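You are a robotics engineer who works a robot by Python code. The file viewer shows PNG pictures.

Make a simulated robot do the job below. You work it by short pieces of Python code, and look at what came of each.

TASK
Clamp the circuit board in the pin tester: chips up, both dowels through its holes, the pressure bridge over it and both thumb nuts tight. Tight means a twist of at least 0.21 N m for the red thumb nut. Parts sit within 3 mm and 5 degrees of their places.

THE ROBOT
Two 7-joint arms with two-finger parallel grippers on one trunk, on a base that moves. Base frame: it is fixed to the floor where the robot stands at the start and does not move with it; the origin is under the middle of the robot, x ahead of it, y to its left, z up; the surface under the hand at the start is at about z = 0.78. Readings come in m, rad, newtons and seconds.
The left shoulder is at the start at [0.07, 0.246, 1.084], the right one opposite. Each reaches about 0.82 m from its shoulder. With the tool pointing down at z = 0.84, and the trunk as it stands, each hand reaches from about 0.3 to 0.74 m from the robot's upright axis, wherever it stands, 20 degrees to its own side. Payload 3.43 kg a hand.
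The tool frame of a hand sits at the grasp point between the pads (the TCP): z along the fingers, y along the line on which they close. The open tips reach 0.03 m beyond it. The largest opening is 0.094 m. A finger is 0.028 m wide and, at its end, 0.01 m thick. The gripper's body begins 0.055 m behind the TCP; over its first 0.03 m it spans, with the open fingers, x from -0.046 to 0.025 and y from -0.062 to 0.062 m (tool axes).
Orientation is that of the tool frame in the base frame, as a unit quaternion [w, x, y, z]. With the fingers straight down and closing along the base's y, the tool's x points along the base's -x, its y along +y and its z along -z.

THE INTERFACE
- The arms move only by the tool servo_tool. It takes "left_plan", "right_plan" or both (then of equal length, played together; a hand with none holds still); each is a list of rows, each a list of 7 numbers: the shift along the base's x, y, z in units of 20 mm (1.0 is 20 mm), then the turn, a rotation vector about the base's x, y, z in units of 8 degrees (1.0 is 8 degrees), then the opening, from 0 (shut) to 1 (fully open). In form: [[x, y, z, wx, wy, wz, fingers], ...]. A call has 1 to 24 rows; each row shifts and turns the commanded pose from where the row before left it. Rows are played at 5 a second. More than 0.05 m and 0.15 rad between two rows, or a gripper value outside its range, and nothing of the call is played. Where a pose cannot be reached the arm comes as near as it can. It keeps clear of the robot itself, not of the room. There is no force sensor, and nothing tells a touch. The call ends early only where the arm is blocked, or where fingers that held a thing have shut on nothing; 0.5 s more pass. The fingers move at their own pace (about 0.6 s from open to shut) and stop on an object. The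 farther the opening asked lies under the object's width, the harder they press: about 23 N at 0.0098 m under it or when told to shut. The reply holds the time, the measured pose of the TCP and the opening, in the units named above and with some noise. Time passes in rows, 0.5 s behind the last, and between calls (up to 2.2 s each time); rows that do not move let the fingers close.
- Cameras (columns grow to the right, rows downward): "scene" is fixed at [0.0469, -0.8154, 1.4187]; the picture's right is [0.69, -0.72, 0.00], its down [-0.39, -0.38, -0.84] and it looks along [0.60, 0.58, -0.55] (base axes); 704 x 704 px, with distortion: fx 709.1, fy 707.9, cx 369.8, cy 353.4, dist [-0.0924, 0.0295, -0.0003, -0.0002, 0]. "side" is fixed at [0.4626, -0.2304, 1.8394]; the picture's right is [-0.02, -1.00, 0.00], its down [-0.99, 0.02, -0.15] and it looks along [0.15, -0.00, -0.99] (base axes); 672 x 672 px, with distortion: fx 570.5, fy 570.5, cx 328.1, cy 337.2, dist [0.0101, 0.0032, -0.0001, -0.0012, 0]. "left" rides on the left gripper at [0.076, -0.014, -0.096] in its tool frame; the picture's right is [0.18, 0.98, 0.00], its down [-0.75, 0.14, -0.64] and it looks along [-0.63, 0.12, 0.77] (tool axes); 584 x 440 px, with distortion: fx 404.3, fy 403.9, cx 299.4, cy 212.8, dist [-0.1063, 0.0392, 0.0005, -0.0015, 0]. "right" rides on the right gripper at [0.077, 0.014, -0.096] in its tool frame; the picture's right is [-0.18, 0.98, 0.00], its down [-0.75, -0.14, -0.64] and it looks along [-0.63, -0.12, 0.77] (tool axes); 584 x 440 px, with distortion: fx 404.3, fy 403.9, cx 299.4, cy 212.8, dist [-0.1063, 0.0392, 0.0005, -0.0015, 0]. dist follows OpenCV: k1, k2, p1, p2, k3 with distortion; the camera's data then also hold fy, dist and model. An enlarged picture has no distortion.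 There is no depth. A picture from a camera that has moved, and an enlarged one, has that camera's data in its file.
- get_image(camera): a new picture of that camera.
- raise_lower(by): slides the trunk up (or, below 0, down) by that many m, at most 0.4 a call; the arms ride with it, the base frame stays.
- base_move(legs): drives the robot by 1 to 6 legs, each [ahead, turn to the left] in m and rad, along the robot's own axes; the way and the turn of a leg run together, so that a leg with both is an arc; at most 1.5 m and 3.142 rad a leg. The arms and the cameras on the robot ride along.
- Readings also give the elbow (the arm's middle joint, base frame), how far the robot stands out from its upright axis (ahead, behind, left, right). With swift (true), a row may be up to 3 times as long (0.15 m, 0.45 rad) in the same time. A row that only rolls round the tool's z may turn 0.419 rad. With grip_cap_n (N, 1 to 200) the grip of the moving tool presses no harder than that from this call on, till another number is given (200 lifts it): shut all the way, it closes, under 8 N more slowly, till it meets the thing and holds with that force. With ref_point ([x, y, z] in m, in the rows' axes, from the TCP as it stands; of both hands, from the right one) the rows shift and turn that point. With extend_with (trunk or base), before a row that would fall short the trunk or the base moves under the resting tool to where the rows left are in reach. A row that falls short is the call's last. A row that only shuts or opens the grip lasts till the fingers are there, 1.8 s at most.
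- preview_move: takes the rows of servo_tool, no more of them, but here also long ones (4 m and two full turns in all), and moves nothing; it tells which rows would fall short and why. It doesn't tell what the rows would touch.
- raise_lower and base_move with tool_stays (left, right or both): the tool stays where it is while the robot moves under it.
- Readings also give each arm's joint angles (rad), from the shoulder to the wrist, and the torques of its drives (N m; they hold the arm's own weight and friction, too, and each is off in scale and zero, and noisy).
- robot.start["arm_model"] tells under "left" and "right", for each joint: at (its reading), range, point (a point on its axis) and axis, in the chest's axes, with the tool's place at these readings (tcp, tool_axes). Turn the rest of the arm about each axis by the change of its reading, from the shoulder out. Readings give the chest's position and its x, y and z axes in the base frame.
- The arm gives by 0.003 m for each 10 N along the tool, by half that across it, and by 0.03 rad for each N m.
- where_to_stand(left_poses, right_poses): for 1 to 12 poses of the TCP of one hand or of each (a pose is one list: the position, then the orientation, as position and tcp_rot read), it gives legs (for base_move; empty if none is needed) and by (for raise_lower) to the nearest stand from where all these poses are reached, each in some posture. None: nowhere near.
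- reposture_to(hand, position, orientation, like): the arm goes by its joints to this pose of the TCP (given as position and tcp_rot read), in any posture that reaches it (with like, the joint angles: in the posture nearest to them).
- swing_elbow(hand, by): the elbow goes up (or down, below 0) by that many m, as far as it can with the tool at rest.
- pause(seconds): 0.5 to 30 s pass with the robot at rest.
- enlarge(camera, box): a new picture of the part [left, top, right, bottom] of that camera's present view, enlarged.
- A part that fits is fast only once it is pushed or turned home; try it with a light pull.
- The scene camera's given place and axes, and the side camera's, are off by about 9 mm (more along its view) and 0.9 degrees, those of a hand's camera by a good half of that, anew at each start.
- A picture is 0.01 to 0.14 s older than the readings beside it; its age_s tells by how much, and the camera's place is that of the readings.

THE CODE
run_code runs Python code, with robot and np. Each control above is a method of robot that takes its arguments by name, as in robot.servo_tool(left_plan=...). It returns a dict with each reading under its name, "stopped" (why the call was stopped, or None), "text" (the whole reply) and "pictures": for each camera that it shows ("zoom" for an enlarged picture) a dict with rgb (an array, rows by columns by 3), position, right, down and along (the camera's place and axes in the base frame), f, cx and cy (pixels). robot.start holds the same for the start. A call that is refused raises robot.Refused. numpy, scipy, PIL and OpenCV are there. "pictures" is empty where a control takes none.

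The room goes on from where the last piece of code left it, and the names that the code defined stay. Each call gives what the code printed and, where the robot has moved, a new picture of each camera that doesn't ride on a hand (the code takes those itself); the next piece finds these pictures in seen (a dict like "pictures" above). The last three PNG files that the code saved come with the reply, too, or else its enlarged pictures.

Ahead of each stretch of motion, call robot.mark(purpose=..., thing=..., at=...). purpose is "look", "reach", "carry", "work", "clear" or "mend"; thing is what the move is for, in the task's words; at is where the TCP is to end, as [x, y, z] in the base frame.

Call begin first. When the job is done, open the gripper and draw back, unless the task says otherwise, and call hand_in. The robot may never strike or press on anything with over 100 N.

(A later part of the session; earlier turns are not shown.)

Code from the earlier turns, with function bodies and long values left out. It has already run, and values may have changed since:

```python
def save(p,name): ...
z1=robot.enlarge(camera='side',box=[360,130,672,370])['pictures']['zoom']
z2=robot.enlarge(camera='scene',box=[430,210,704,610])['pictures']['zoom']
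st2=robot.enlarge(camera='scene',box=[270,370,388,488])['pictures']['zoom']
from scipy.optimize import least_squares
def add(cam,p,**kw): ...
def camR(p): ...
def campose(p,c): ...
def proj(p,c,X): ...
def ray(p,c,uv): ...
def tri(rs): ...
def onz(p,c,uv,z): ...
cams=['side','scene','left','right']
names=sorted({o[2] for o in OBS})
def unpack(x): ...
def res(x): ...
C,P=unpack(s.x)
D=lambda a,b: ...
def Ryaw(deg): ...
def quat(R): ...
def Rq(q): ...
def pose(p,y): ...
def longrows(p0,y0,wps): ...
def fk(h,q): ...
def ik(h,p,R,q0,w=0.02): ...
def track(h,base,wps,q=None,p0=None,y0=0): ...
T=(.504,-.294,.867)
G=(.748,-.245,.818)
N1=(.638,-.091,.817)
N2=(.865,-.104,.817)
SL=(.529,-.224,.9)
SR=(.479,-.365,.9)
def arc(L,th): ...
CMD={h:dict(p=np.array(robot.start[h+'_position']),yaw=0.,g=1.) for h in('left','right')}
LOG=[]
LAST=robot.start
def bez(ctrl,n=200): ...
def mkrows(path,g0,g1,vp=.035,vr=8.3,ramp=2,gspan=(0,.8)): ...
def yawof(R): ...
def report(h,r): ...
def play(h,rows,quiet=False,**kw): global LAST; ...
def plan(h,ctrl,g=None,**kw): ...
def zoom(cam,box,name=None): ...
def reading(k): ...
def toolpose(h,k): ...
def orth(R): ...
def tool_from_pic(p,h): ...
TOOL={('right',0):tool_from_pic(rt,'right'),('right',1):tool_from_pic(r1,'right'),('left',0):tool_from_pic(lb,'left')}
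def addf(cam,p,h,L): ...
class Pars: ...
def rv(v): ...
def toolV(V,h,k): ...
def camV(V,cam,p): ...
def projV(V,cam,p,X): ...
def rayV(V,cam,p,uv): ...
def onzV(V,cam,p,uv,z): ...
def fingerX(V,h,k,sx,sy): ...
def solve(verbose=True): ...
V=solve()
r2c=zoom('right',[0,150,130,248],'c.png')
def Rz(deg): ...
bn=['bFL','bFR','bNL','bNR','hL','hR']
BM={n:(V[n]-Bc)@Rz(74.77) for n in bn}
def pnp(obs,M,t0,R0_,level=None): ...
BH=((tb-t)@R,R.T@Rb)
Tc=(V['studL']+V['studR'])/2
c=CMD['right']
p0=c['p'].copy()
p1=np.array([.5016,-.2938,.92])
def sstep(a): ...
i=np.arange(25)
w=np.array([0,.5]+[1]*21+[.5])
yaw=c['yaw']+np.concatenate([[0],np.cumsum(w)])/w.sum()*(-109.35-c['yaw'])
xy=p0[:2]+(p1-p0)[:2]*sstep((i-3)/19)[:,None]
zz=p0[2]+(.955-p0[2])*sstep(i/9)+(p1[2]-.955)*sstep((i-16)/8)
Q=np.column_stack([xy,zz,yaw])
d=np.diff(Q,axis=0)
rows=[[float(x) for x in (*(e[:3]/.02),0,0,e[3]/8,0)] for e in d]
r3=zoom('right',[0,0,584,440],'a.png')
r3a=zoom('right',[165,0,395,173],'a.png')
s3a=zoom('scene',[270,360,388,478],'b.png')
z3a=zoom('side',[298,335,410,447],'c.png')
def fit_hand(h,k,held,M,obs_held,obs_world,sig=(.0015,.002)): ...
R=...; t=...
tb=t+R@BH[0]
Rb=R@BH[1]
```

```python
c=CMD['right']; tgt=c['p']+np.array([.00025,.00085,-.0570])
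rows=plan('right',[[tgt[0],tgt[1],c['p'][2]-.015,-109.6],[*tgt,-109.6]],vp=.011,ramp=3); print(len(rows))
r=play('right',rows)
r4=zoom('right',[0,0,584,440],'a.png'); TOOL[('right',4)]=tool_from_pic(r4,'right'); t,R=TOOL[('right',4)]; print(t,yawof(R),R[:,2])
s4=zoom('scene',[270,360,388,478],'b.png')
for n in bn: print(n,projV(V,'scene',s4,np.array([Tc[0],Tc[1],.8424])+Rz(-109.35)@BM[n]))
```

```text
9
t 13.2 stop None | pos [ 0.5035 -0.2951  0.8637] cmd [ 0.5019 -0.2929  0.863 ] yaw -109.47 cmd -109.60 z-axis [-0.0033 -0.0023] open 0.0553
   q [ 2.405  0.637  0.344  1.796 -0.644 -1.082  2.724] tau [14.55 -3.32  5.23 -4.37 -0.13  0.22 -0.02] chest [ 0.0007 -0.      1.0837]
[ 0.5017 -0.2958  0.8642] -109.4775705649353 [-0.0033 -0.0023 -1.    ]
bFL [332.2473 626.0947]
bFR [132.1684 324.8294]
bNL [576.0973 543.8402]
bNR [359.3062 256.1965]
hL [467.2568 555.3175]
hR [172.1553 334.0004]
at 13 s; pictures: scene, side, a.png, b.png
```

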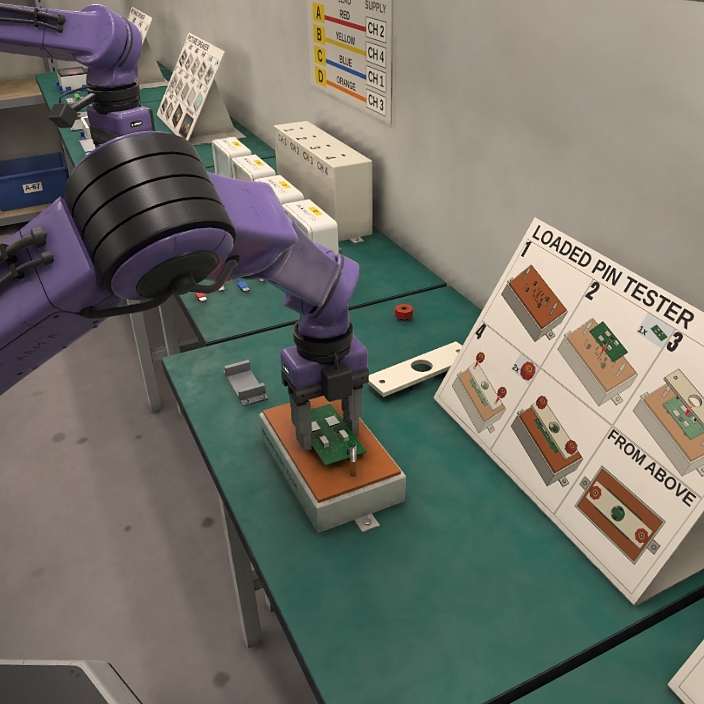

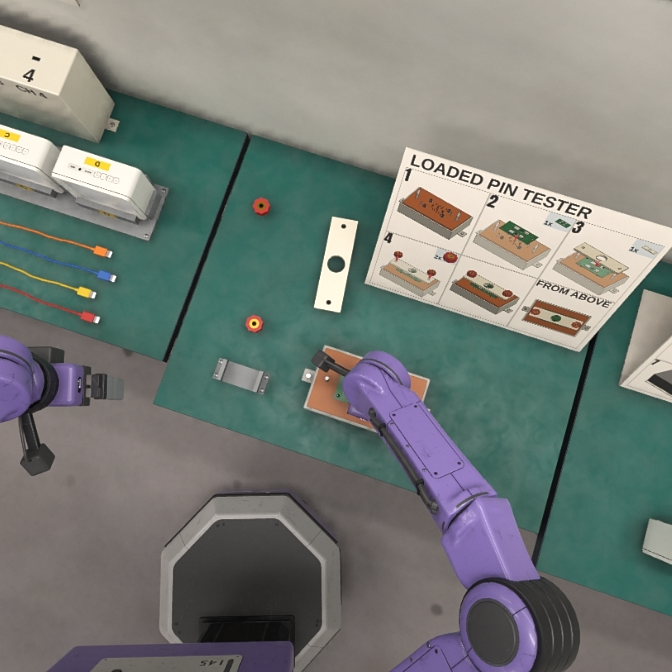

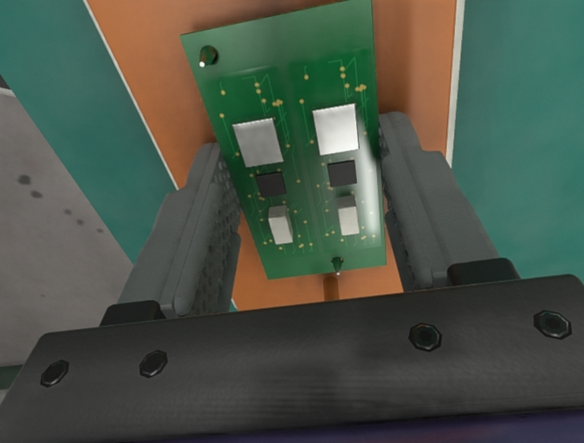

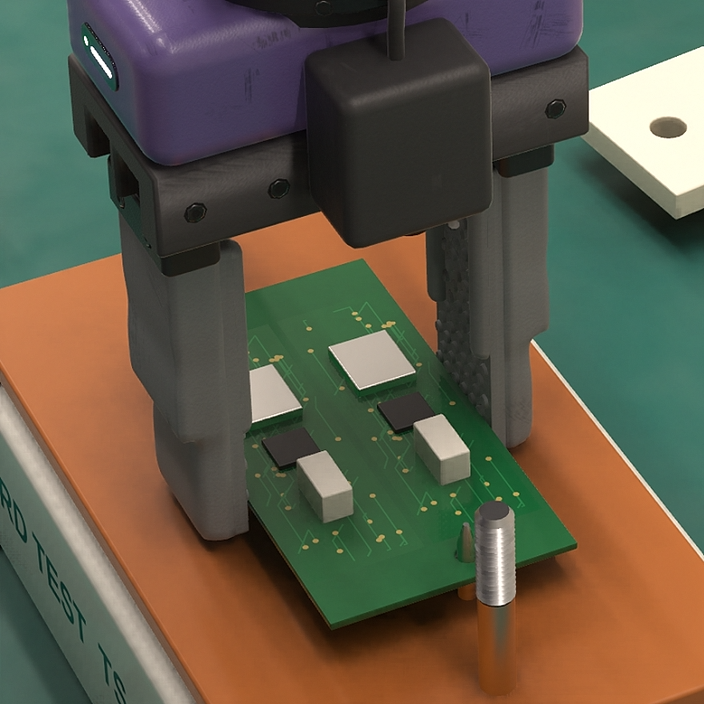

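```python
c=CMD['right']
rows=[[0,0,0,0,0,0,.74]]+mkrows(bez([[*c['p'],c['yaw']],[c['p'][0],c['p'][1],.95,c['yaw']],[c['p'][0],c['p'][1],1.03,c['yaw']],[.34,-.255,1.05,c['yaw']]]),.74,.74,vp=.04)
print(len(rows),robot.preview_move(right_plan=rows)['text'])
robot.mark(purpose='clear',thing='circuit board',at=[.34,-.255,1.05])
r=play('right',rows)
z5=zoom('side',[312,338,424,450],'a.png'); s5=zoom('scene',[270,370,388,488],'b.png')
track('left',arc(.135,-.7),[('G',G,-12),('T',T,70.6-180),('G',G,-192),('T',T,-109.4),('N1',N1,-100),('SL',SL,-100),('N2',N2,-100),('SR',SR,-100)])
# card corners
for a,b in [((10,407),(148,327)),((99,114),(323,17))]: print(tri([rayV(V,'side',z1,a),rayV(V,'scene',z2,b)]))
print(tri([rayV(V,'side',z1,(472,556)),rayV(V,'scene',z2,(500,689))]))
```

```text
11 right hand would fall short: row 8, 9, 10, 11 (row 8: joint 1, 7 at its end (1 is at the shoulder); short by 0.005 m and 0.0 rad; another posture of the arm reaches the last pose; with extend_with the robot looks for a place from which the rows are in reach)
t 15.7 stop None | pos [ 0.4141 -0.2695  1.0367] cmd [ 0.34  -0.255  1.05 ] yaw -109.47 cmd -109.60 z-axis [-0.0033 -0.0023] open 0.0691
   q [ 2.958  0.798  0.391  2.063 -0.363 -1.592  3.014] tau [ 9.22 -6.21  5.87 -5.64  0.09 -0.04 -0.05] chest [0.0011 0.0003 1.0841]
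G [ 1.99  0.4   0.55  1.25 -0.49 -1.17  1.22] err 0.000 sw 0.541 elbow [0.6  0.01 1.17]
T [ 2.25  0.22  0.76  1.84 -0.65 -1.07  0.19] err 0.000 sw 0.427 elbow [ 0.55 -0.02  1.25]
G [ 1.99  0.41  0.56  1.25 -0.5  -1.18 -1.92] err 0.000 sw 0.541 elbow [0.6  0.01 1.17]
T [ 2.24  0.23  0.77  1.84 -0.66 -1.08  0.2 ] err 0.000 sw 0.427 elbow [ 0.55 -0.02  1.25]
N1 [ 2.49  0.75  0.2   2.1  -0.96 -0.9  -0.07] err 0.000 sw 0.364 elbow [0.58 0.14 1.24]
SL [ 2.45  0.43  0.66  2.06 -0.65 -1.08  0.28] err 0.000 sw 0.375 elbow [0.55 0.05 1.28]
N2 [ 1.97  0.64  0.43  1.04 -0.4  -1.25 -0.71] err 0.000 sw 0.571 elbow [0.62 0.07 1.15]
SR [ 2.2   0.05  0.87  1.57 -0.48 -1.23  0.37] err 0.000 sw 0.485 elbow [ 0.52 -0.07  1.24]
[ 0.7112 -0.2994  0.7853]
[ 0.8535 -0.3489  1.0443]
[ 0.572  -0.6932  0.7877]
at 16 s; pictures: scene, side, a.png, b.png
```

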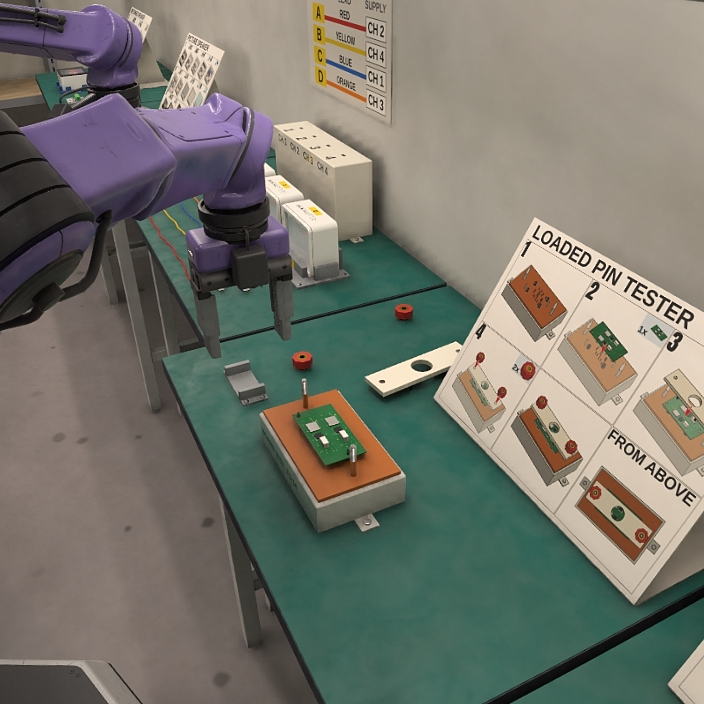

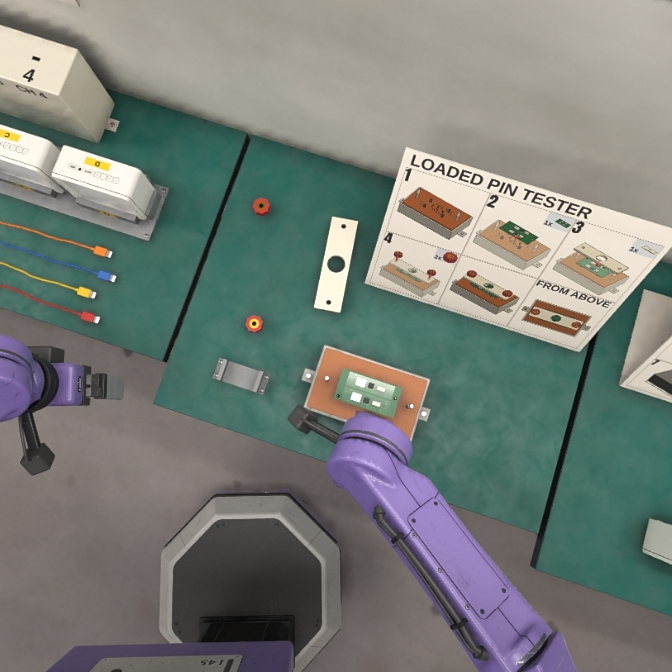

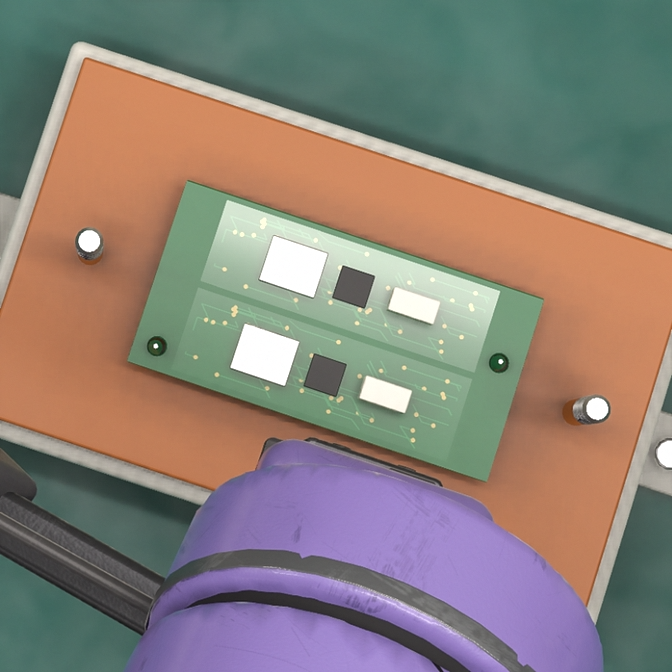

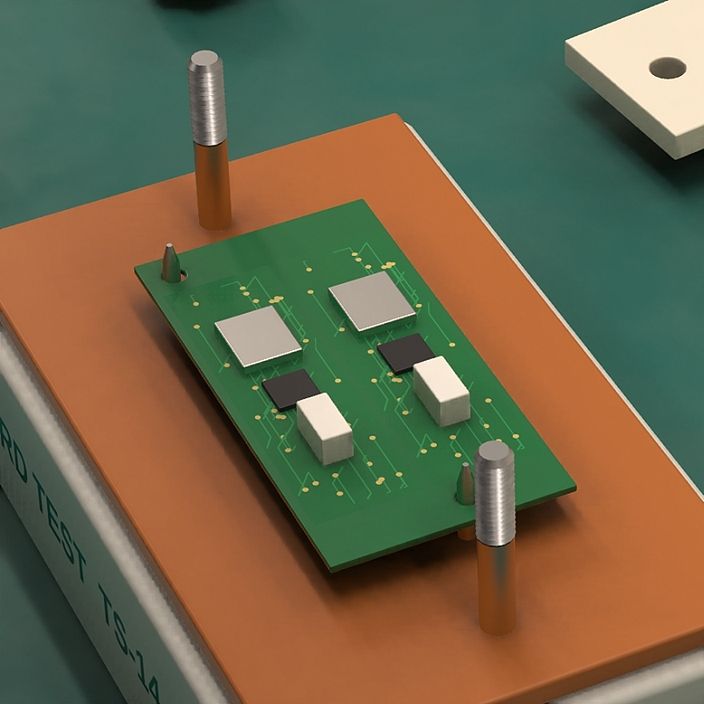

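```python
CMD['right']['p']=np.array(LAST['right_position'])
base=arc(.122,-.85); print(base)
G=(.719,-.240,.819);N1=(.635,-.092,.815);N2=(.8626,-.105,.815);SL=(.526,-.225,.89);SR=(.476,-.366,.89);T=(.51,-.27,.882)
wp=[('G',G,-12),('T',T,-109.4),('N1',N1,-30),('SL',SL,30),('SL',SL,-120),('SL',SL,-280),('N2',N2,-120),('N2',N2,0),('SR',SR,30),('SR',SR,-120),('SR',SR,-280)]
track('left',base,wp)
Rb_=Rz(np.degrees(base[2]))
w2=[(Rb_.T@(np.array(p)-[base[0],base[1],0]),y-np.degrees(base[2])) for n,p,y in wp]
print(robot.preview_move(left_plan=longrows(LAST['left_position'],0,w2))['text'])
sc=robot.start['pictures']['scene']
for nm,X in [('tcp',[.414,-.2695,1.02]),('body',[.414,-.2695,1.11]),('wrist',[.414,-.2695,1.23]),('cam',[.453,-.2,1.135]),('elbow',LAST['right_elbow'])]:
    W=Rb_@np.array(X)+[base[0],base[1],0]; print(nm,W,projV(V,'scene',sc,W))
```

```text
(np.float64(0.10783083462013612), np.float64(-0.04880241906121432), -0.85, 1.084)
G [ 2.17  0.67  0.42  1.54 -0.66 -1.09  1.32] err 0.000 sw 0.491 elbow [0.6  0.02 1.19]
T [ 2.4   0.53  0.62  2.06 -0.75 -1.09  0.24] err 0.000 sw 0.373 elbow [0.56 0.   1.26]
N1 [ 2.77  0.96 -0.12  2.18 -1.07 -0.97  1.18] err 0.000 sw 0.343 elbow [0.58 0.15 1.23]
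SL [ 2.55  0.63  0.48  2.19 -0.76 -1.07  2.61] err 0.000 sw 0.342 elbow [0.56 0.05 1.27]
SL [ 2.55  0.63  0.48  2.19 -0.76 -1.07 -0.01] err 0.000 sw 0.342 elbow [0.56 0.05 1.27]
SL [ 2.55  0.63  0.48  2.19 -0.76 -1.07 -2.8 ] err 0.000 sw 0.342 elbow [0.56 0.05 1.27]
N2 [ 2.12  0.86  0.27  1.16 -0.47 -1.2  -1.08] err 0.000 sw 0.555 elbow [0.62 0.07 1.16]
N2 [ 2.12  0.86  0.27  1.16 -0.47 -1.2   1.02] err 0.000 sw 0.555 elbow [0.62 0.07 1.16]
SR [ 2.26  0.25  0.76  1.74 -0.57 -1.16  2.68] err 0.000 sw 0.449 elbow [ 0.53 -0.08  1.25]
SR [ 2.26  0.25  0.76  1.74 -0.57 -1.16  0.06] err 0.000 sw 0.449 elbow [ 0.53 -0.08  1.25]
SR [ 2.26  0.25  0.76  1.74 -0.57 -1.16 -2.73] err 0.000 sw 0.449 elbow [ 0.53 -0.08  1.25]
every row is in reach
tcp [ 0.1786 -0.5377  1.02  ] [213.9026 613.7126]
body [ 0.1786 -0.5377  1.11  ] [194.987  517.2899]
wrist [ 0.1786 -0.5377  1.23  ] [161.5495 346.8414]
cam [ 0.2565 -0.5211  1.135 ] [275.5726 412.9646]
elbow [-0.1393 -0.4446  1.2821] [-1104.5001   520.4608]
at 16 s; pictures: scene, side
```

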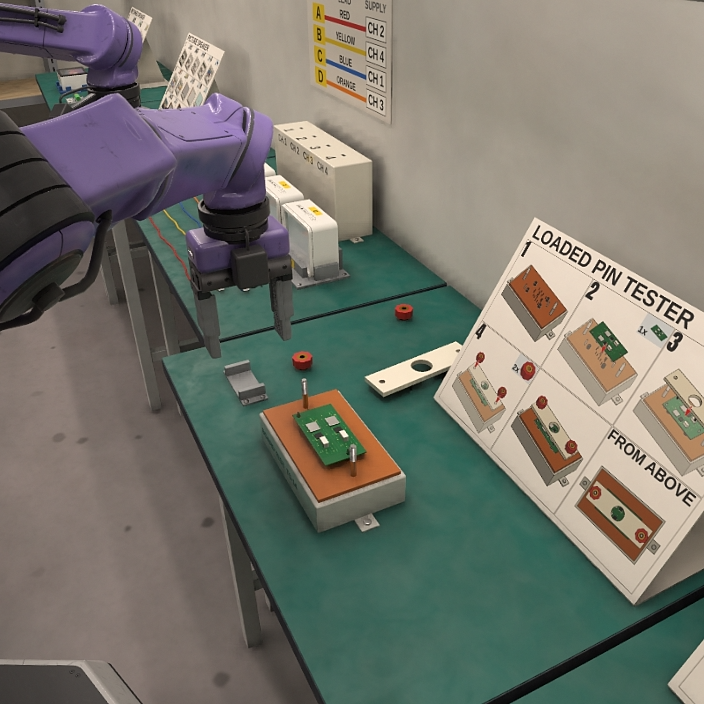

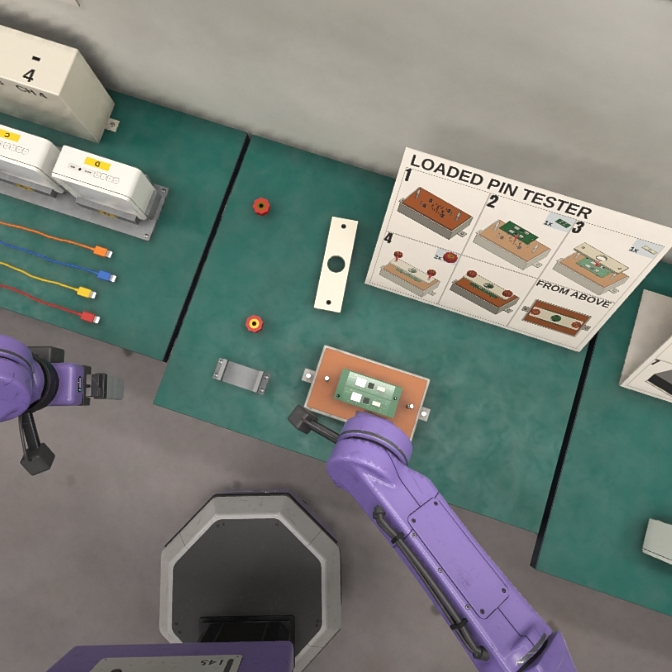

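```python
robot.mark(purpose='reach',thing='pressure bridge',at=[.719,-.240,.819])
r=robot.base_move(legs=[[.112,-.91]]); LAST=r; LOG.append(('base',None,{k:v for k,v in r.items() if k!='pictures'})); print(r['text'])
for h in CMD: CMD[h]['p']=np.array(r[h+'_position']); CMD[h]['yaw']=yawof(Rq(r[h+'_tcp_rot']))
def shot(h='left',name='a.png'):
    p=zoom(h,[0,0,584,440],name); TOOL[(h,p['k'])]=tool_from_pic(p,h); t,R=TOOL[(h,p['k'])]; print('k',p['k'],'pic tool',t,'%.2f'%yawof(R),R[:2,2]); return p
l6=shot()
l6a=zoom('left',[80,80,200,170],'b.png'); l6b=zoom('left',[380,135,500,225],'c.png')
```

```text
time: 18.5
left_position: [0.5015, -0.3716, 1.0797]
left_tcp_rot: [0.0, 0.437, 0.9, 0.0]
left_opening: 0.094
left_joint angles: [2.538, 0.354, 0.805, 1.543, -0.155, -1.682, 1.251]
left_joint torques: [16.19, 2.35, 6.16, -5.03, -0.1, 0.13, 0.04]
left_elbow: [0.5056, -0.0373, 1.299]
right_position: [0.1423, -0.5402, 1.0354]
right_tcp_rot: [0.0, 0.987, 0.162, -0.001]
right_opening: 0.0691
right_joint angles: [2.96, 0.798, 0.389, 2.063, -0.361, -1.592, 3.012]
right_joint torques: [9.44, -6.06, 5.44, -5.19, 0.03, 0.07, -0.03]
right_elbow: [-0.1675, -0.4286, 1.286]
trunk travel left (down, up): [-0.664, 0.176]
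robot x, y, heading: [0.1002, -0.0488, -0.899]
stands out: [0.559, 0.272, 0.405, 0.525]
chest position: [0.0995, -0.0458, 1.0845]
chest axes: [[0.618, -0.7862, 0.0004], [0.7862, 0.618, -0.0002], [-0.0001, 0.0005, 1.0]]
k 6 pic tool [ 0.4992 -0.3732  1.0818] -51.86 [ 0.0009 -0.0016]
at 19 s; pictures: scene, side, a.png, b.png, c.png
```

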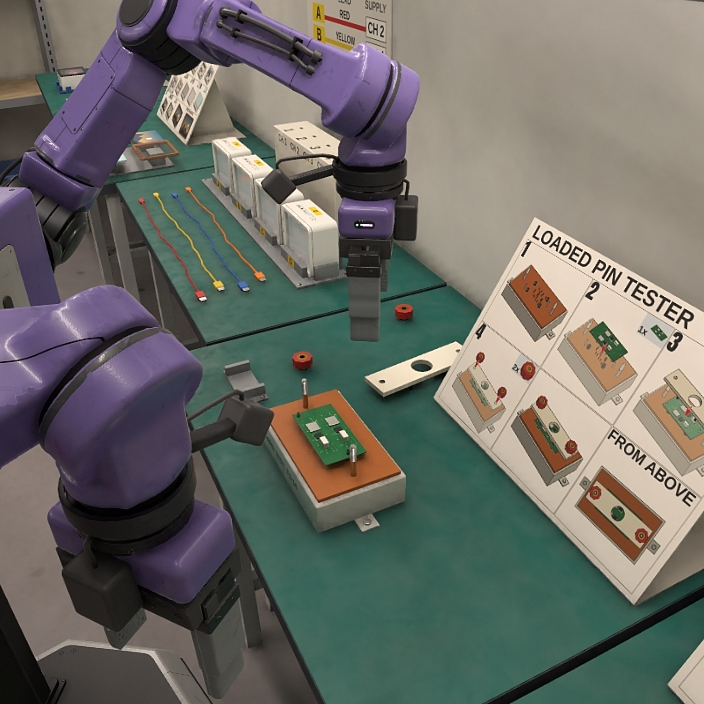

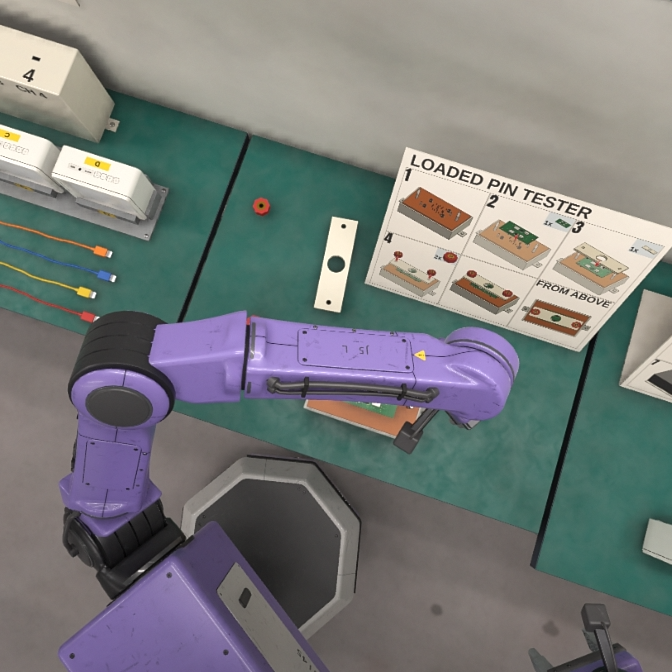

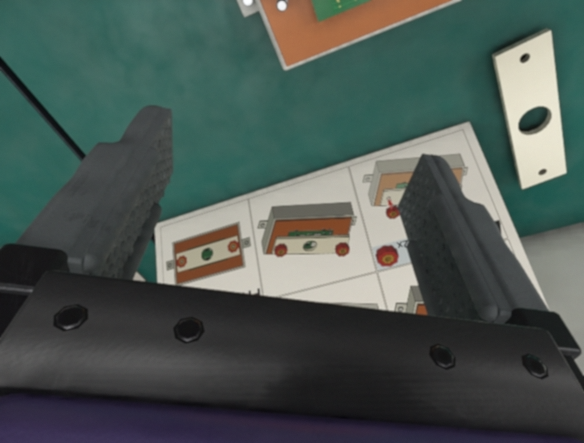

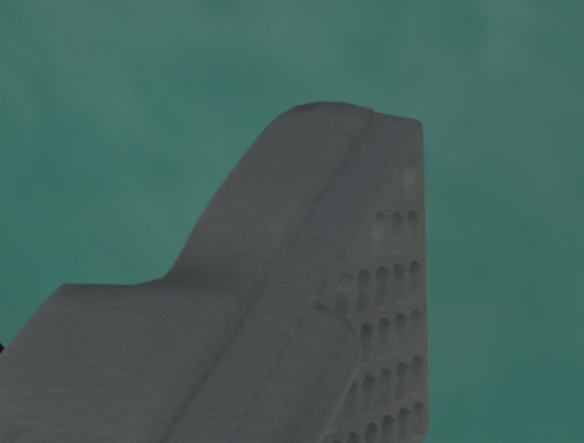

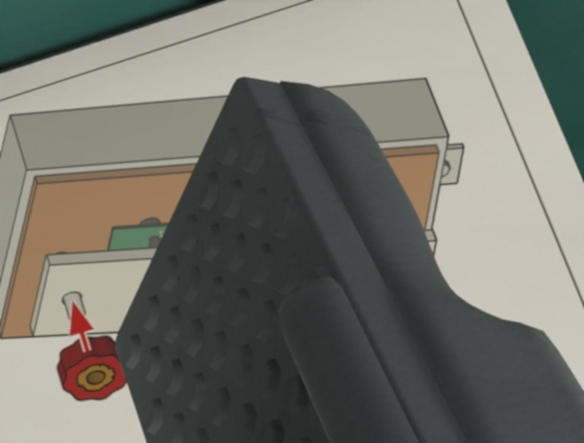

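```python
l6c=zoom('left',[370,20,584,195],'a.png'); l6d=zoom('left',[220,0,340,90],'b.png'); s6=zoom('scene',[305,230,425,350],'c.png')
for n in ['gNL','gNR','gFL','gFR','ghN','ghF','gC']: print(n,projV(V,'left',l6c,V[n]))
for n in ['studR','pFR','boltR']: print(n,projV(V,'left',l6d,V[n]))
for sx in(1,-1):
  for sy in(1,-1):
    X=fingerX(V,'left',6,sx,sy); print(sx,sy,projV(V,'left',l6a,X),projV(V,'left',l6b,X),projV(V,'scene',s6,X))
```

```text
gNL [496.1761  18.5649]
gNR [354.7586  86.9311]
gFL [535.1362 378.5289]
gFR [423.5711 420.2362]
ghN [429.9388  89.1446]
ghF [474.6312 377.349 ]
gC [454.4427 248.1898]
studR [316.5233 -15.9804]
pFR [340.5416 286.4989]
boltR [146.2347 -39.4522]
1 1 [1675.6996  343.8538] [266.5535  82.6419] [335.3623 347.475 ]
1 -1 [426.9334 126.0302] [-998.0737 -137.9484] [273.7154 612.7642]
-1 1 [1547.9371  614.1604] [137.1683 356.3818] [481.7603 353.7525]
-1 -1 [433.6426 442.2529] [-991.2793  182.2907] [436.5337 620.6691]
at 19 s; pictures: a.png, b.png, c.png
```

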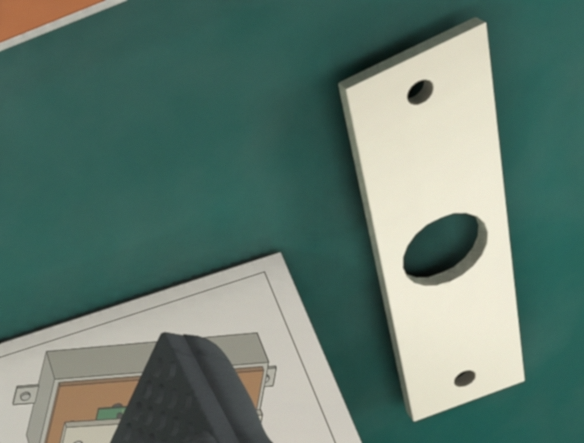

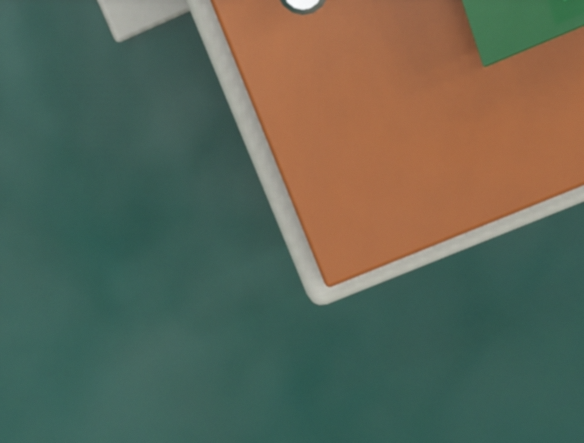

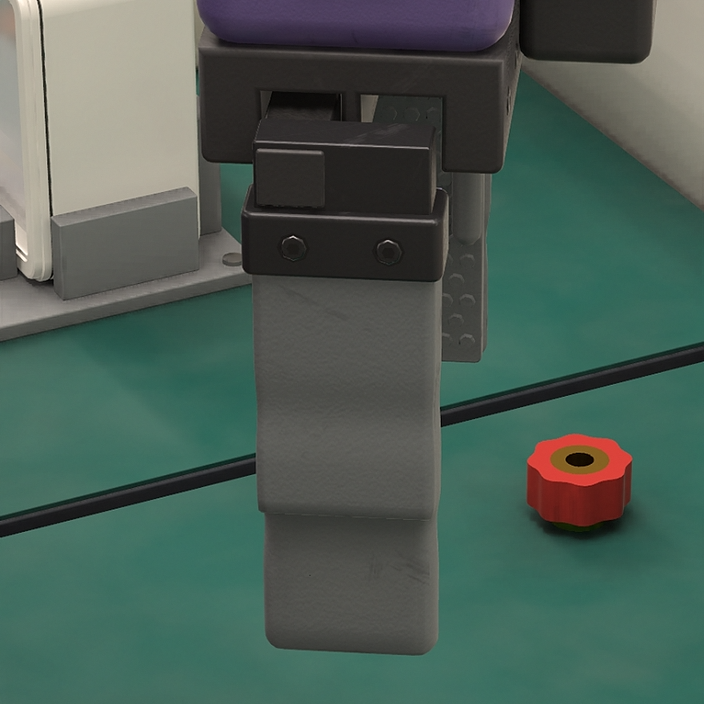

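```python
add('left',l6c,gNL=(486,23),gNR=(344,90),gFL=(525,380),gFR=(414,421),ghN=(420,92.5),ghF=(465,378.5),gC=(445,249.5))
add('left',l6d,pFR=(329,287)); add('left',l6,studR=(281.5,5.5))
addf('left',l6a,'left',[(1,-1,(423,120)),(-1,-1,(429,435))])
addf('left',l6b,'left',[(1,1,(239,76)),(-1,1,(115,346))])
addf('scene',s6,'left',[(-1,1,(482,363))])
add('right',r2c,nut1=(272,267)); add('right',r3a,dowL=(169,15.7))
import io,contextlib
def resolve():
    global V,C,P
    C={c:V[c] for c in cams}; P={n:V[n] for n in names}
    b=io.StringIO()
    with contextlib.redirect_stdout(b): V=solve()
    for l in b.getvalue().split('\n'):
        if l.startswith(('cost','left','side','scene [',"('d', 'left'",'fing','stud','nut','gh','gC')): print(l)
resolve()
Gc=(V['ghN']+V['ghF'])/2; gd=(V['ghN']-V['ghF']); gd/=np.linalg.norm(gd); Gg=Gc+.027*gd; print(Gg)
def go(h,rows,**kw):
    pv=robot.preview_move(**{h+'_plan':rows})['text']
    if 'every row is in reach' not in pv: raise RuntimeError(pv)
    return play(h,rows,**kw)
rows=plan('left',[[Gg[0],Gg[1],1.0,-12.1],[Gg[0],Gg[1],.868,-12.1]],g=.70); print(len(rows))
r=go('left',rows)
l7=shot(); s7=zoom('scene',[350,280,470,400],'b.png'); z7=zoom('side',[270,210,410,350],'c.png')
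```

```text
cost 45.89074659121574 343 157
side [ 0.0009  0.0047 -0.0074 -0.0079 -0.0052  0.0005] [0.0028 0.0028 0.0017 0.0028 0.0027 0.0015]
scene [-0.004   0.0028 -0.0135 -0.0008  0.0001  0.0034] [0.0013 0.0012 0.0018 0.0011 0.0014 0.0013]
left [ 0.     -0.0006 -0.0039  0.0016  0.0077 -0.0043] [0.0003 0.0005 0.0007 0.0021 0.0018 0.0013]
('d', 'left', 0) [ 0.0001 -0.0004 -0.0004  0.0001  0.0002 -0.0001] 
('d', 'left', 6) [ 0.0003 -0.0004 -0.0008 -0.0003  0.0001  0.0009] 
fing [0.0139 0.0009 0.0301 0.    ] 
gC [ 0.7465 -0.2463  0.801 ] 
ghF [ 0.8201 -0.262   0.801 ] 
ghN [ 0.6731 -0.2305  0.801 ] 
nut1 [ 0.6358 -0.0914  0.7997] 
nut2 [ 0.8644 -0.1049  0.7997] 
studL [ 0.526  -0.2253  0.8774] [0.0004 0.0004 0.0008]
studR [ 0.4763 -0.3669  0.8774] 
left 6 1 -1 [-0.3729  0.8448]
left 6 -1 -1 [-0.3422 -1.4616]
left 6 1 1 [ 1.24   -0.1455]
left 6 -1 1 [-0.5775  0.3544]
[ 0.7202 -0.2406  0.801 ]
13
t 21.6 stop None | pos [ 0.7188 -0.2436  0.8667] cmd [ 0.7202 -0.2406  0.868 ] yaw -12.17 cmd -12.10 z-axis [0. 0.] open 0.0668
   q [ 2.332  0.745  0.361  1.578 -0.611 -1.208  1.337] tau [16.59 -4.21  6.47 -3.65  0.06 -0.1   0.07] chest [ 0.0985 -0.0477  1.0849]
k 7 pic tool [ 0.7193 -0.2425  0.8686] -12.20 [0.0011 0.001 ]
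at 22 s; pictures: scene, side, a.png, b.png, c.png
```

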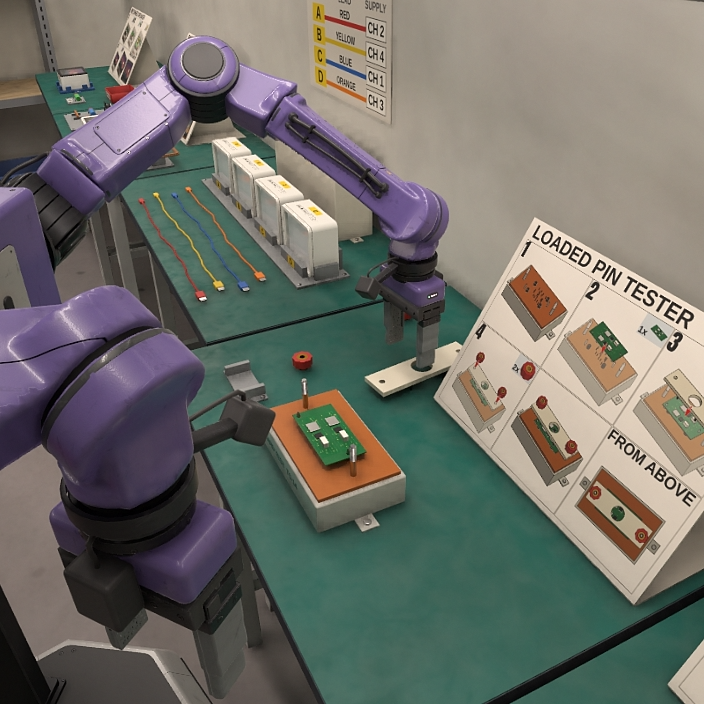

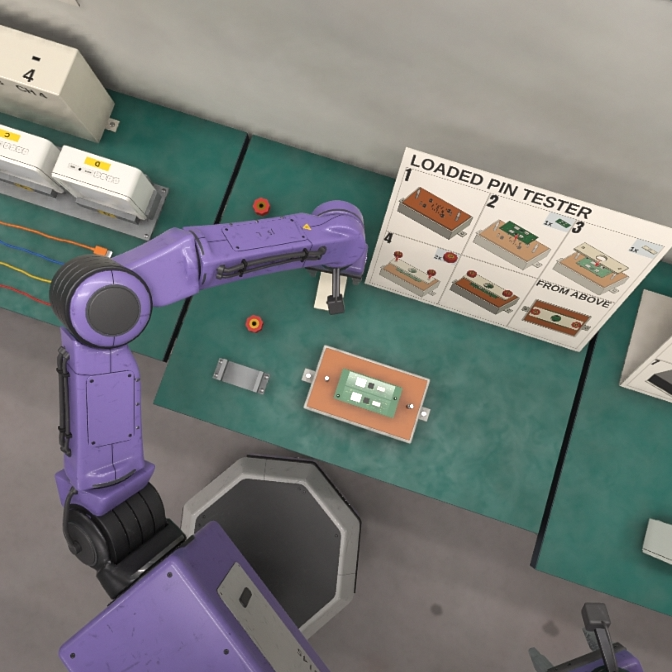

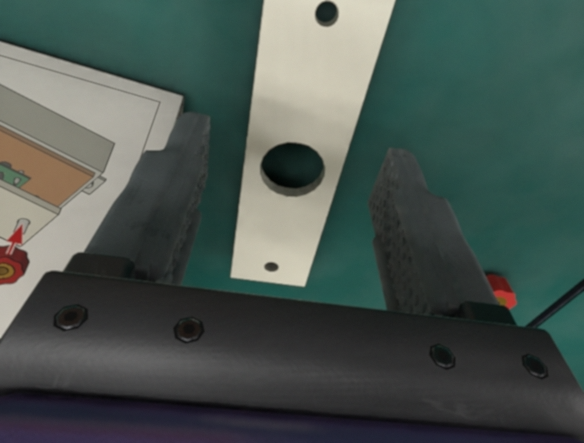

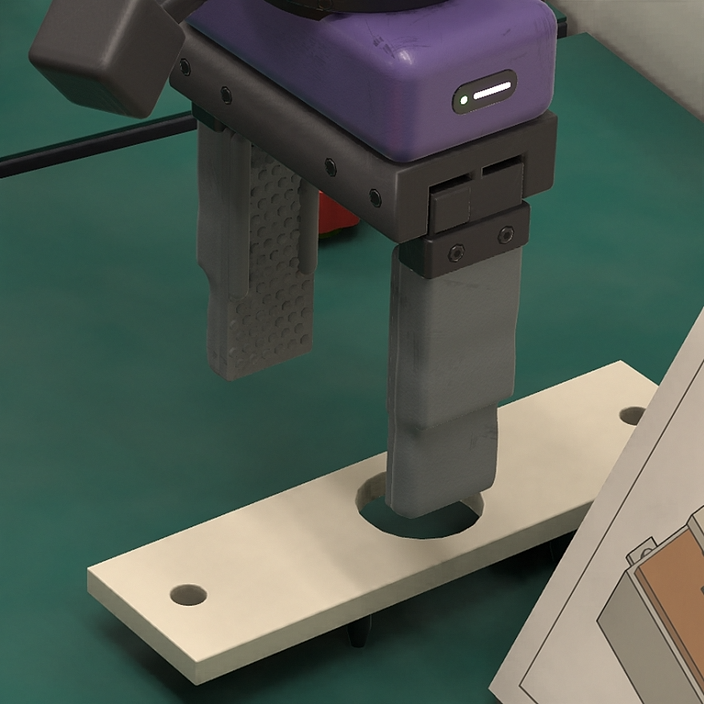

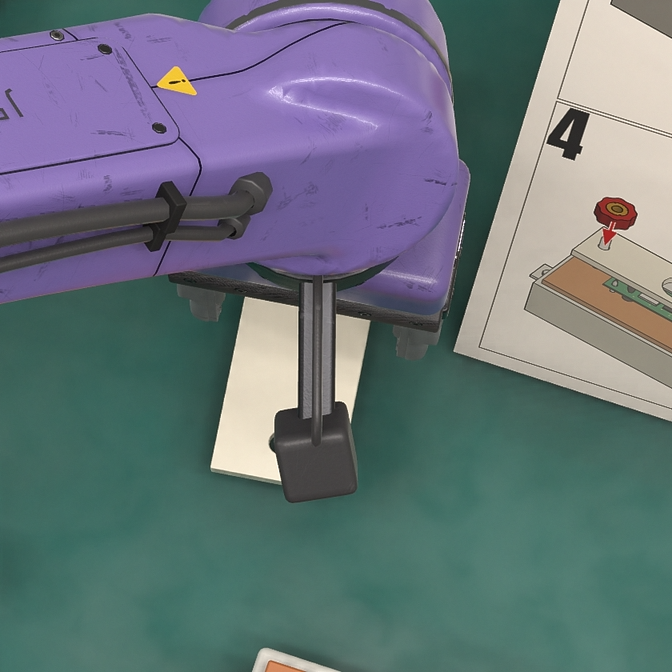

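```python
l7a=zoom('left',[250,0,410,120],'a.png'); l7b=zoom('left',[180,130,400,296],'b.png')
print(projV(V,'left',l7a,V['ghN']))
for n in ['gFL','gFR','ghF','gC']: print(n,projV(V,'left',l7b,V[n]))
for sx in(1,-1): print(projV(V,'scene',s7,fingerX(V,'left',7,sx,1)))
```

```text
[271.3932  16.2895]
gFL [328.7536 418.9338]
gFR [121.8345 394.469 ]
ghF [234.8927 365.6294]
gC [292.1993  94.6992]
[224.5905 376.252 ]
[310.455  344.4327]
at 22 s; pictures: a.png, b.png
```

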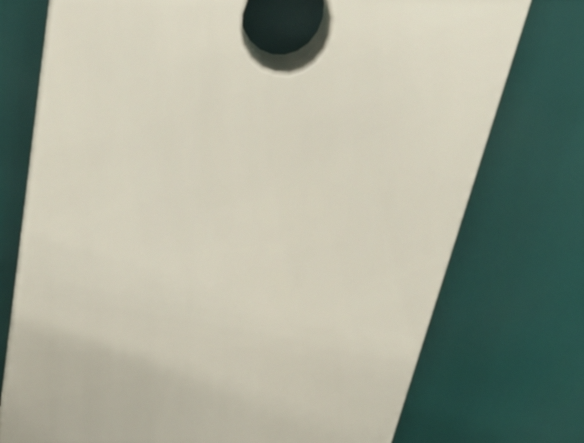

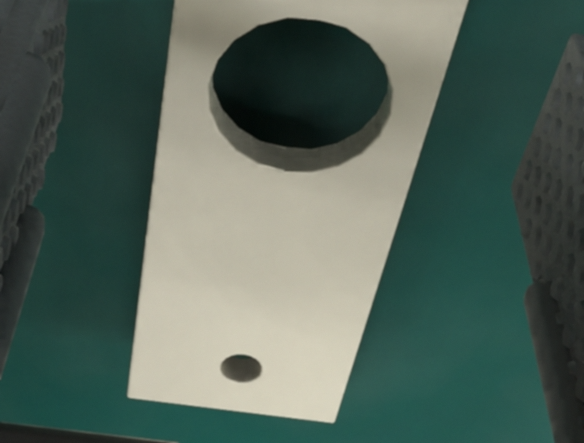

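```python
add('left',l7b,gFL=(335.5,422.5),gFR=(128,397.5),ghF=(241.5,368)); add('left',l7,ghN=(327,13.7))
addf('scene',s7,'left',[(1,1,(229,381)),(-1,1,(313,348))])
resolve()
t,R=toolV(V,'left',7); Gc=(V['ghN']+V['ghF'])/2; print(t,yawof(R),(Gc-t)@R)
for a,b in [('studL','studR'),('ghF','ghN'),('bFL','bFR'),('gFL','gFR'),('gFL','gNL')]:
    d=V[a]-V[b]; print(a,b,np.linalg.norm(d),np.degrees(np.arctan2(d[1],d[0])))
zg=V['ghN'][2]
print('hole dia',np.linalg.norm(onzV(V,'left',l7a,(241.5,24),zg)-onzV(V,'left',l7a,(331,24),zg)))
print('stud dia',np.linalg.norm(onzV(V,'scene',st2,(475,475),.873)-onzV(V,'scene',st2,(514.5,475),.873)),np.linalg.norm(onzV(V,'scene',st2,(479.5,450),.877)-onzV(V,'scene',st2,(509,450),.877)))
```

```text
cost 48.343096558445325 361 163
side [ 0.001   0.0053 -0.0073 -0.0072 -0.0056 -0.0004] [0.0028 0.0027 0.0016 0.0027 0.0027 0.0013]
scene [-0.0036  0.0027 -0.013  -0.0007 -0.0006  0.0028] [0.0013 0.0012 0.0016 0.0011 0.0013 0.0012]
left [-0.0001 -0.0006 -0.0038  0.0019  0.0084 -0.0045] [0.0003 0.0005 0.0006 0.0019 0.0017 0.0013]
('d', 'left', 0) [ 0.     -0.0004 -0.0003  0.0001  0.0002 -0.0001] 
('d', 'left', 6) [ 0.0005 -0.0002 -0.0007 -0.0002 -0.0001  0.0012] 
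('d', 'left', 7) [-0.0003 -0.001  -0.0003 -0.0003  0.0002  0.    ] 
fing [0.0139 0.0008 0.0301 0.    ] 
gC [ 0.7467 -0.2458  0.801 ] 
ghF [ 0.8202 -0.2615  0.8011] 
ghN [ 0.6733 -0.2301  0.8011] 
nut1 [ 0.6358 -0.0911  0.7998] 
nut2 [ 0.8645 -0.1043  0.7998] 
studL [ 0.5261 -0.2251  0.8774] [0.0004 0.0004 0.0007]
studR [ 0.4766 -0.3667  0.8775] 
left 6 1 -1 [-0.0517  0.6825]
left 6 -1 -1 [-0.3192 -1.5508]
left 6 1 1 [1.3844 0.2057]
left 6 -1 1 [-0.5656  0.6201]
[ 0.719  -0.2435  0.8683] -12.202930745435207 [-0.0276  0.0035  0.0672]
studL studR 0.14998312088797494 70.70604334965286
ghF ghN 0.1502026256138703 -12.061408842075572
bFL bFR 0.11046061309631955 74.81188028395144
gFL gFR 0.04987260816305078 78.22223515418189
gFL gNL 0.17985203939253946 -11.977927164055247
hole dia 0.009544819235513586
stud dia 0.007804951669992509 0.005830377875725399
at 22 s; pictures: none, as the robot has not moved
```

```python
c=CMD['left']; tgt=c['p']+np.array([.0007,.0034,-.0490])
rows=plan('left',[[tgt[0],tgt[1],c['p'][2]-.015,-12.0],[*tgt,-12.0]],g=.66,vp=.018)+[[0,0,0,0,0,0,0.]]
r=go('left',rows,grip_cap_n=23)
l8=shot(); s8=zoom('scene',[350,290,470,410],'b.png')
```

```text
t 23.9 stop None | pos [ 0.7209 -0.2389  0.8181] cmd [ 0.7209 -0.2372  0.819 ] yaw -11.93 cmd -12.00 z-axis [-0.0018  0.0022] open 0.0496
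   q [ 2.215  0.742  0.363  1.557 -0.679 -1.093  1.309] tau [16.79 -4.25  7.08 -3.68 -0.05  0.07  0.12] chest [ 0.0984 -0.0477  1.085 ]
k 8 pic tool [ 0.7194 -0.2383  0.8187] -12.07 [0.0009 0.0013]
at 24 s; pictures: scene, side, a.png, b.png
```

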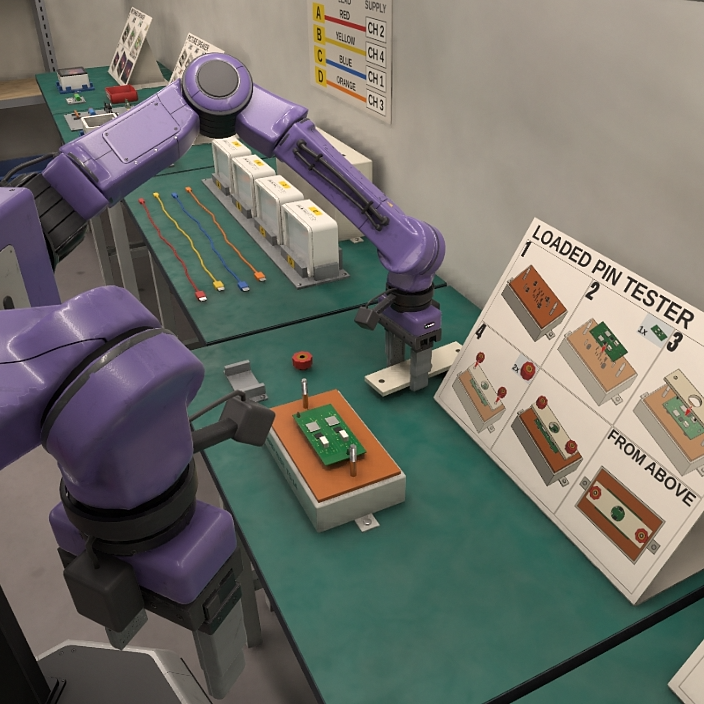

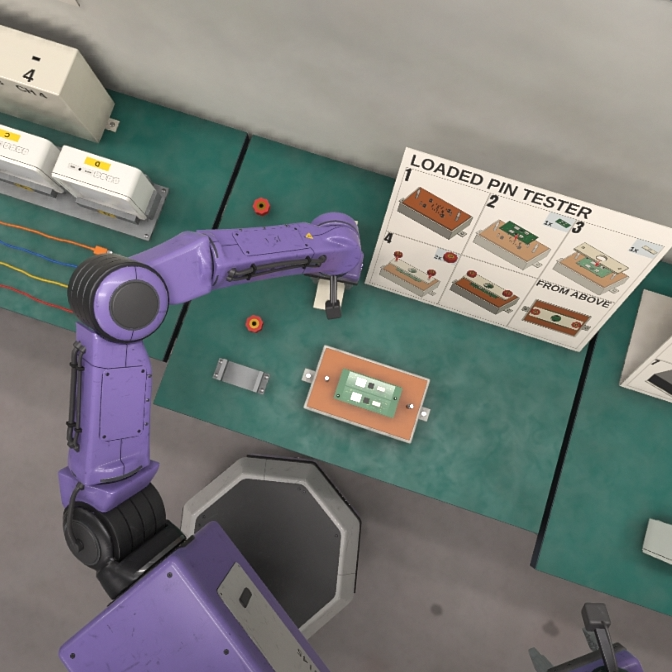

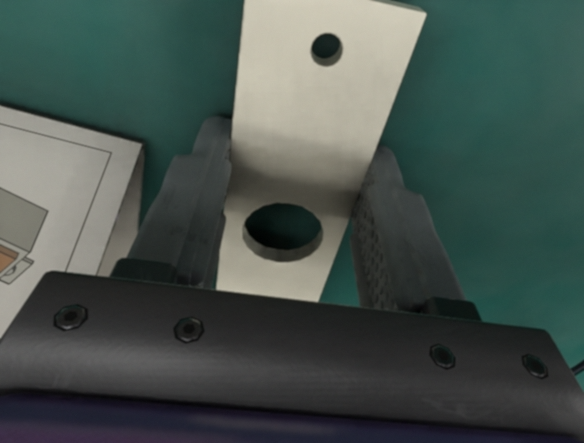

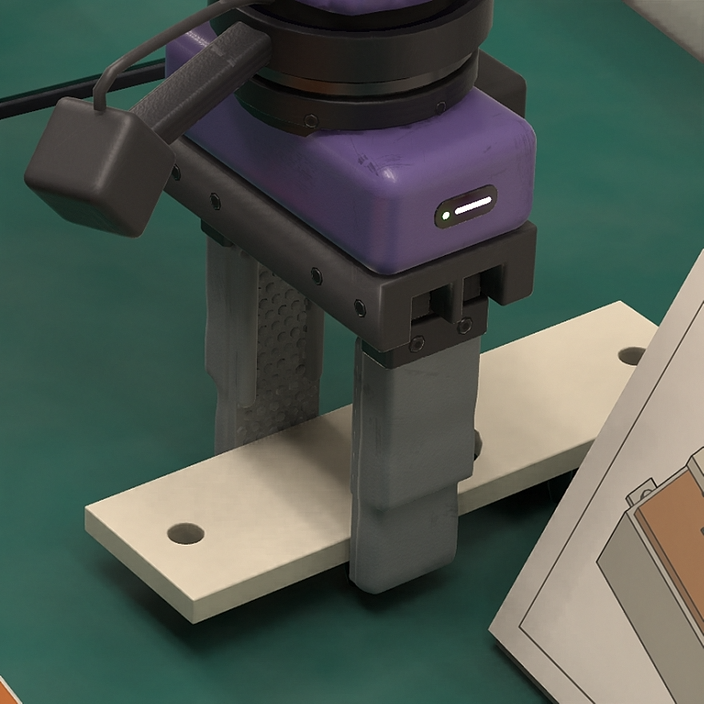

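```python
l8a=zoom('left',[230,0,440,158])
Tc=(V['studL']+V['studR'])/2; tg=Tc+.027*np.array([.330,.944,0])
c=CMD['left']; p0=c['p'].copy(); p1=np.array([tg[0]+.0005,tg[1]+.0015,.914])
N=19; i=np.arange(N+1)
w=np.array([0,0,0,0,.33,.67]+[1]*10+[.67,.33,0]); yaw=c['yaw']+np.concatenate([[0],np.cumsum(w)])/w.sum()*(-109.3-c['yaw'])
xy=p0[:2]+(p1-p0)[:2]*sstep((i-1.5)/15)[:,None]
zz=p0[2]+(.95-p0[2])*sstep(i/8)+(p1[2]-.95)*sstep((i-14)/5)
Q=np.column_stack([xy,zz,yaw]); d=np.diff(Q,axis=0)
C0=np.array([.712,-.299,.785]);C1=np.array([.855,-.349,1.044]);C2=np.array([.572,-.693,.787])
card=np.array([C0+a*(C1-C0)+b*(C2-C0) for a in np.linspace(0,1,40) for b in np.linspace(0,1,50)])
bp=np.array([[x,y,z] for x in np.linspace(-.117,.063,10) for y in(-.025,.025) for z in(.018,.04)])
from scipy.spatial.distance import cdist
print([ (round(cdist(q[:3]+bp@Ryaw(q[3]).T,card).min(),3),round(q[2]-.04,3)) for q in Q])
rows=[[float(x) for x in (*(e[:3]/.02),0,0,e[3]/8,0)] for e in d]
assert min(cdist(q[:3]+bp@Ryaw(q[3]).T,card).min() for q in Q)>.028
robot.mark(purpose='carry',thing='pressure bridge',at=[float(tg[0]),float(tg[1]),.882])
r=go('left',rows)
l9=shot(name=None); l9a=zoom('left',[230,0,440,158],'a.png'); s9=zoom('scene',[270,352,388,470],'b.png'); z9=zoom('side',[312,338,434,460],'c.png')
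```

```text
[(np.float64(0.038), np.float64(0.779)), (np.float64(0.038), np.float64(0.785)), (np.float64(0.038), np.float64(0.799)), (np.float64(0.039), np.float64(0.82)), (np.float64(0.036), np.float64(0.844)), (np.float64(0.03), np.float64(0.869)), (np.float64(0.013), np.float64(0.89)), (np.float64(0.024), np.float64(0.904)), (np.float64(0.037), np.float64(0.91)), (np.float64(0.054), np.float64(0.91)), (np.float64(0.074), np.float64(0.91)), (np.float64(0.096), np.float64(0.91)), (np.float64(0.118), np.float64(0.91)), (np.float64(0.14), np.float64(0.91)), (np.float64(0.162), np.float64(0.91)), (np.float64(0.179), np.float64(0.906)), (np.float64(0.192), np.float64(0.897)), (np.float64(0.197), np.float64(0.887)), (np.float64(0.197), np.float64(0.878)), (np.float64(0.195), np.float64(0.874))]
Traceback (most recent call last):
  File "code29", line 16, in <module>
    assert min(cdist(q[:3]+bp@Ryaw(q[3]).T,card).min() for q in Q)>.028
           ^^^^^^^^^^^^^^^^^^^^^^^^^^^^^^^^^^^^^^^^^^^^^^^^^^^^^^^^^^^^
AssertionError
at 24 s; pictures: 088_zoom.png
```

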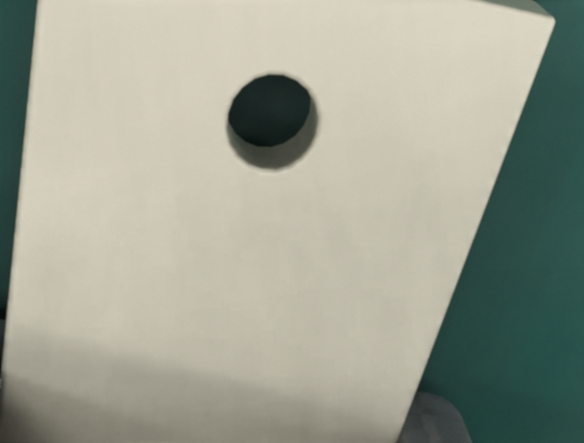

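```python
N=19; i=np.arange(N+1)
w=np.array([0,0,0,0,0,.33,.67]+[1]*10+[.67,.33]); yaw=c['yaw']+np.concatenate([[0],np.cumsum(w)])/w.sum()*(-109.3-c['yaw'])
a=sstep((i-1)/15)[:,None]; mid=np.array([.60,-.205])
xy=(1-a)**2*p0[:2]+2*a*(1-a)*mid+a**2*p1[:2]
zz=p0[2]+(.95-p0[2])*sstep(i/8)+(p1[2]-.95)*sstep((i-15)/4)
Q=np.column_stack([xy,zz,yaw]); d=np.diff(Q,axis=0)
cl=[cdist(q[:3]+bp@Ryaw(q[3]).T,card).min() for q in Q]; print(np.round(cl,3))
rows=[[float(x) for x in (*(e[:3]/.02),0,0,e[3]/8,0)] for e in d]
assert min(cl)>.03
robot.mark(purpose='carry',thing='pressure bridge',at=[float(tg[0]),float(tg[1]),.882])
r=go('left',rows)
l9=shot(name=None); l9a=zoom('left',[230,0,440,158],'a.png'); s9=zoom('scene',[270,352,388,470],'b.png'); z9=zoom('side',[312,338,434,460],'c.png')
```

```text
[0.038 0.038 0.038 0.04  0.042 0.043 0.038 0.043 0.063 0.075 0.09  0.107 0.124 0.141 0.157 0.172 0.183 0.19  0.193 0.195]
t 28.2 stop None | pos [ 0.5095 -0.27    0.9132] cmd [ 0.5108 -0.2689  0.914 ] yaw -109.06 cmd -109.30 z-axis [ 0.004  -0.0021] open 0.0496
   q [ 2.358  0.777  0.764  2.1   -0.792 -1.372  0.407] tau [14.82 -1.69  8.06 -2.16  0.05  0.07  0.14] chest [ 0.0984 -0.0479  1.0853]
k 9 pic tool [ 0.5077 -0.2714  0.9125] -109.12 [ 0.0045 -0.0032]
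at 28 s; pictures: scene, side, a.png, b.png, c.png
```

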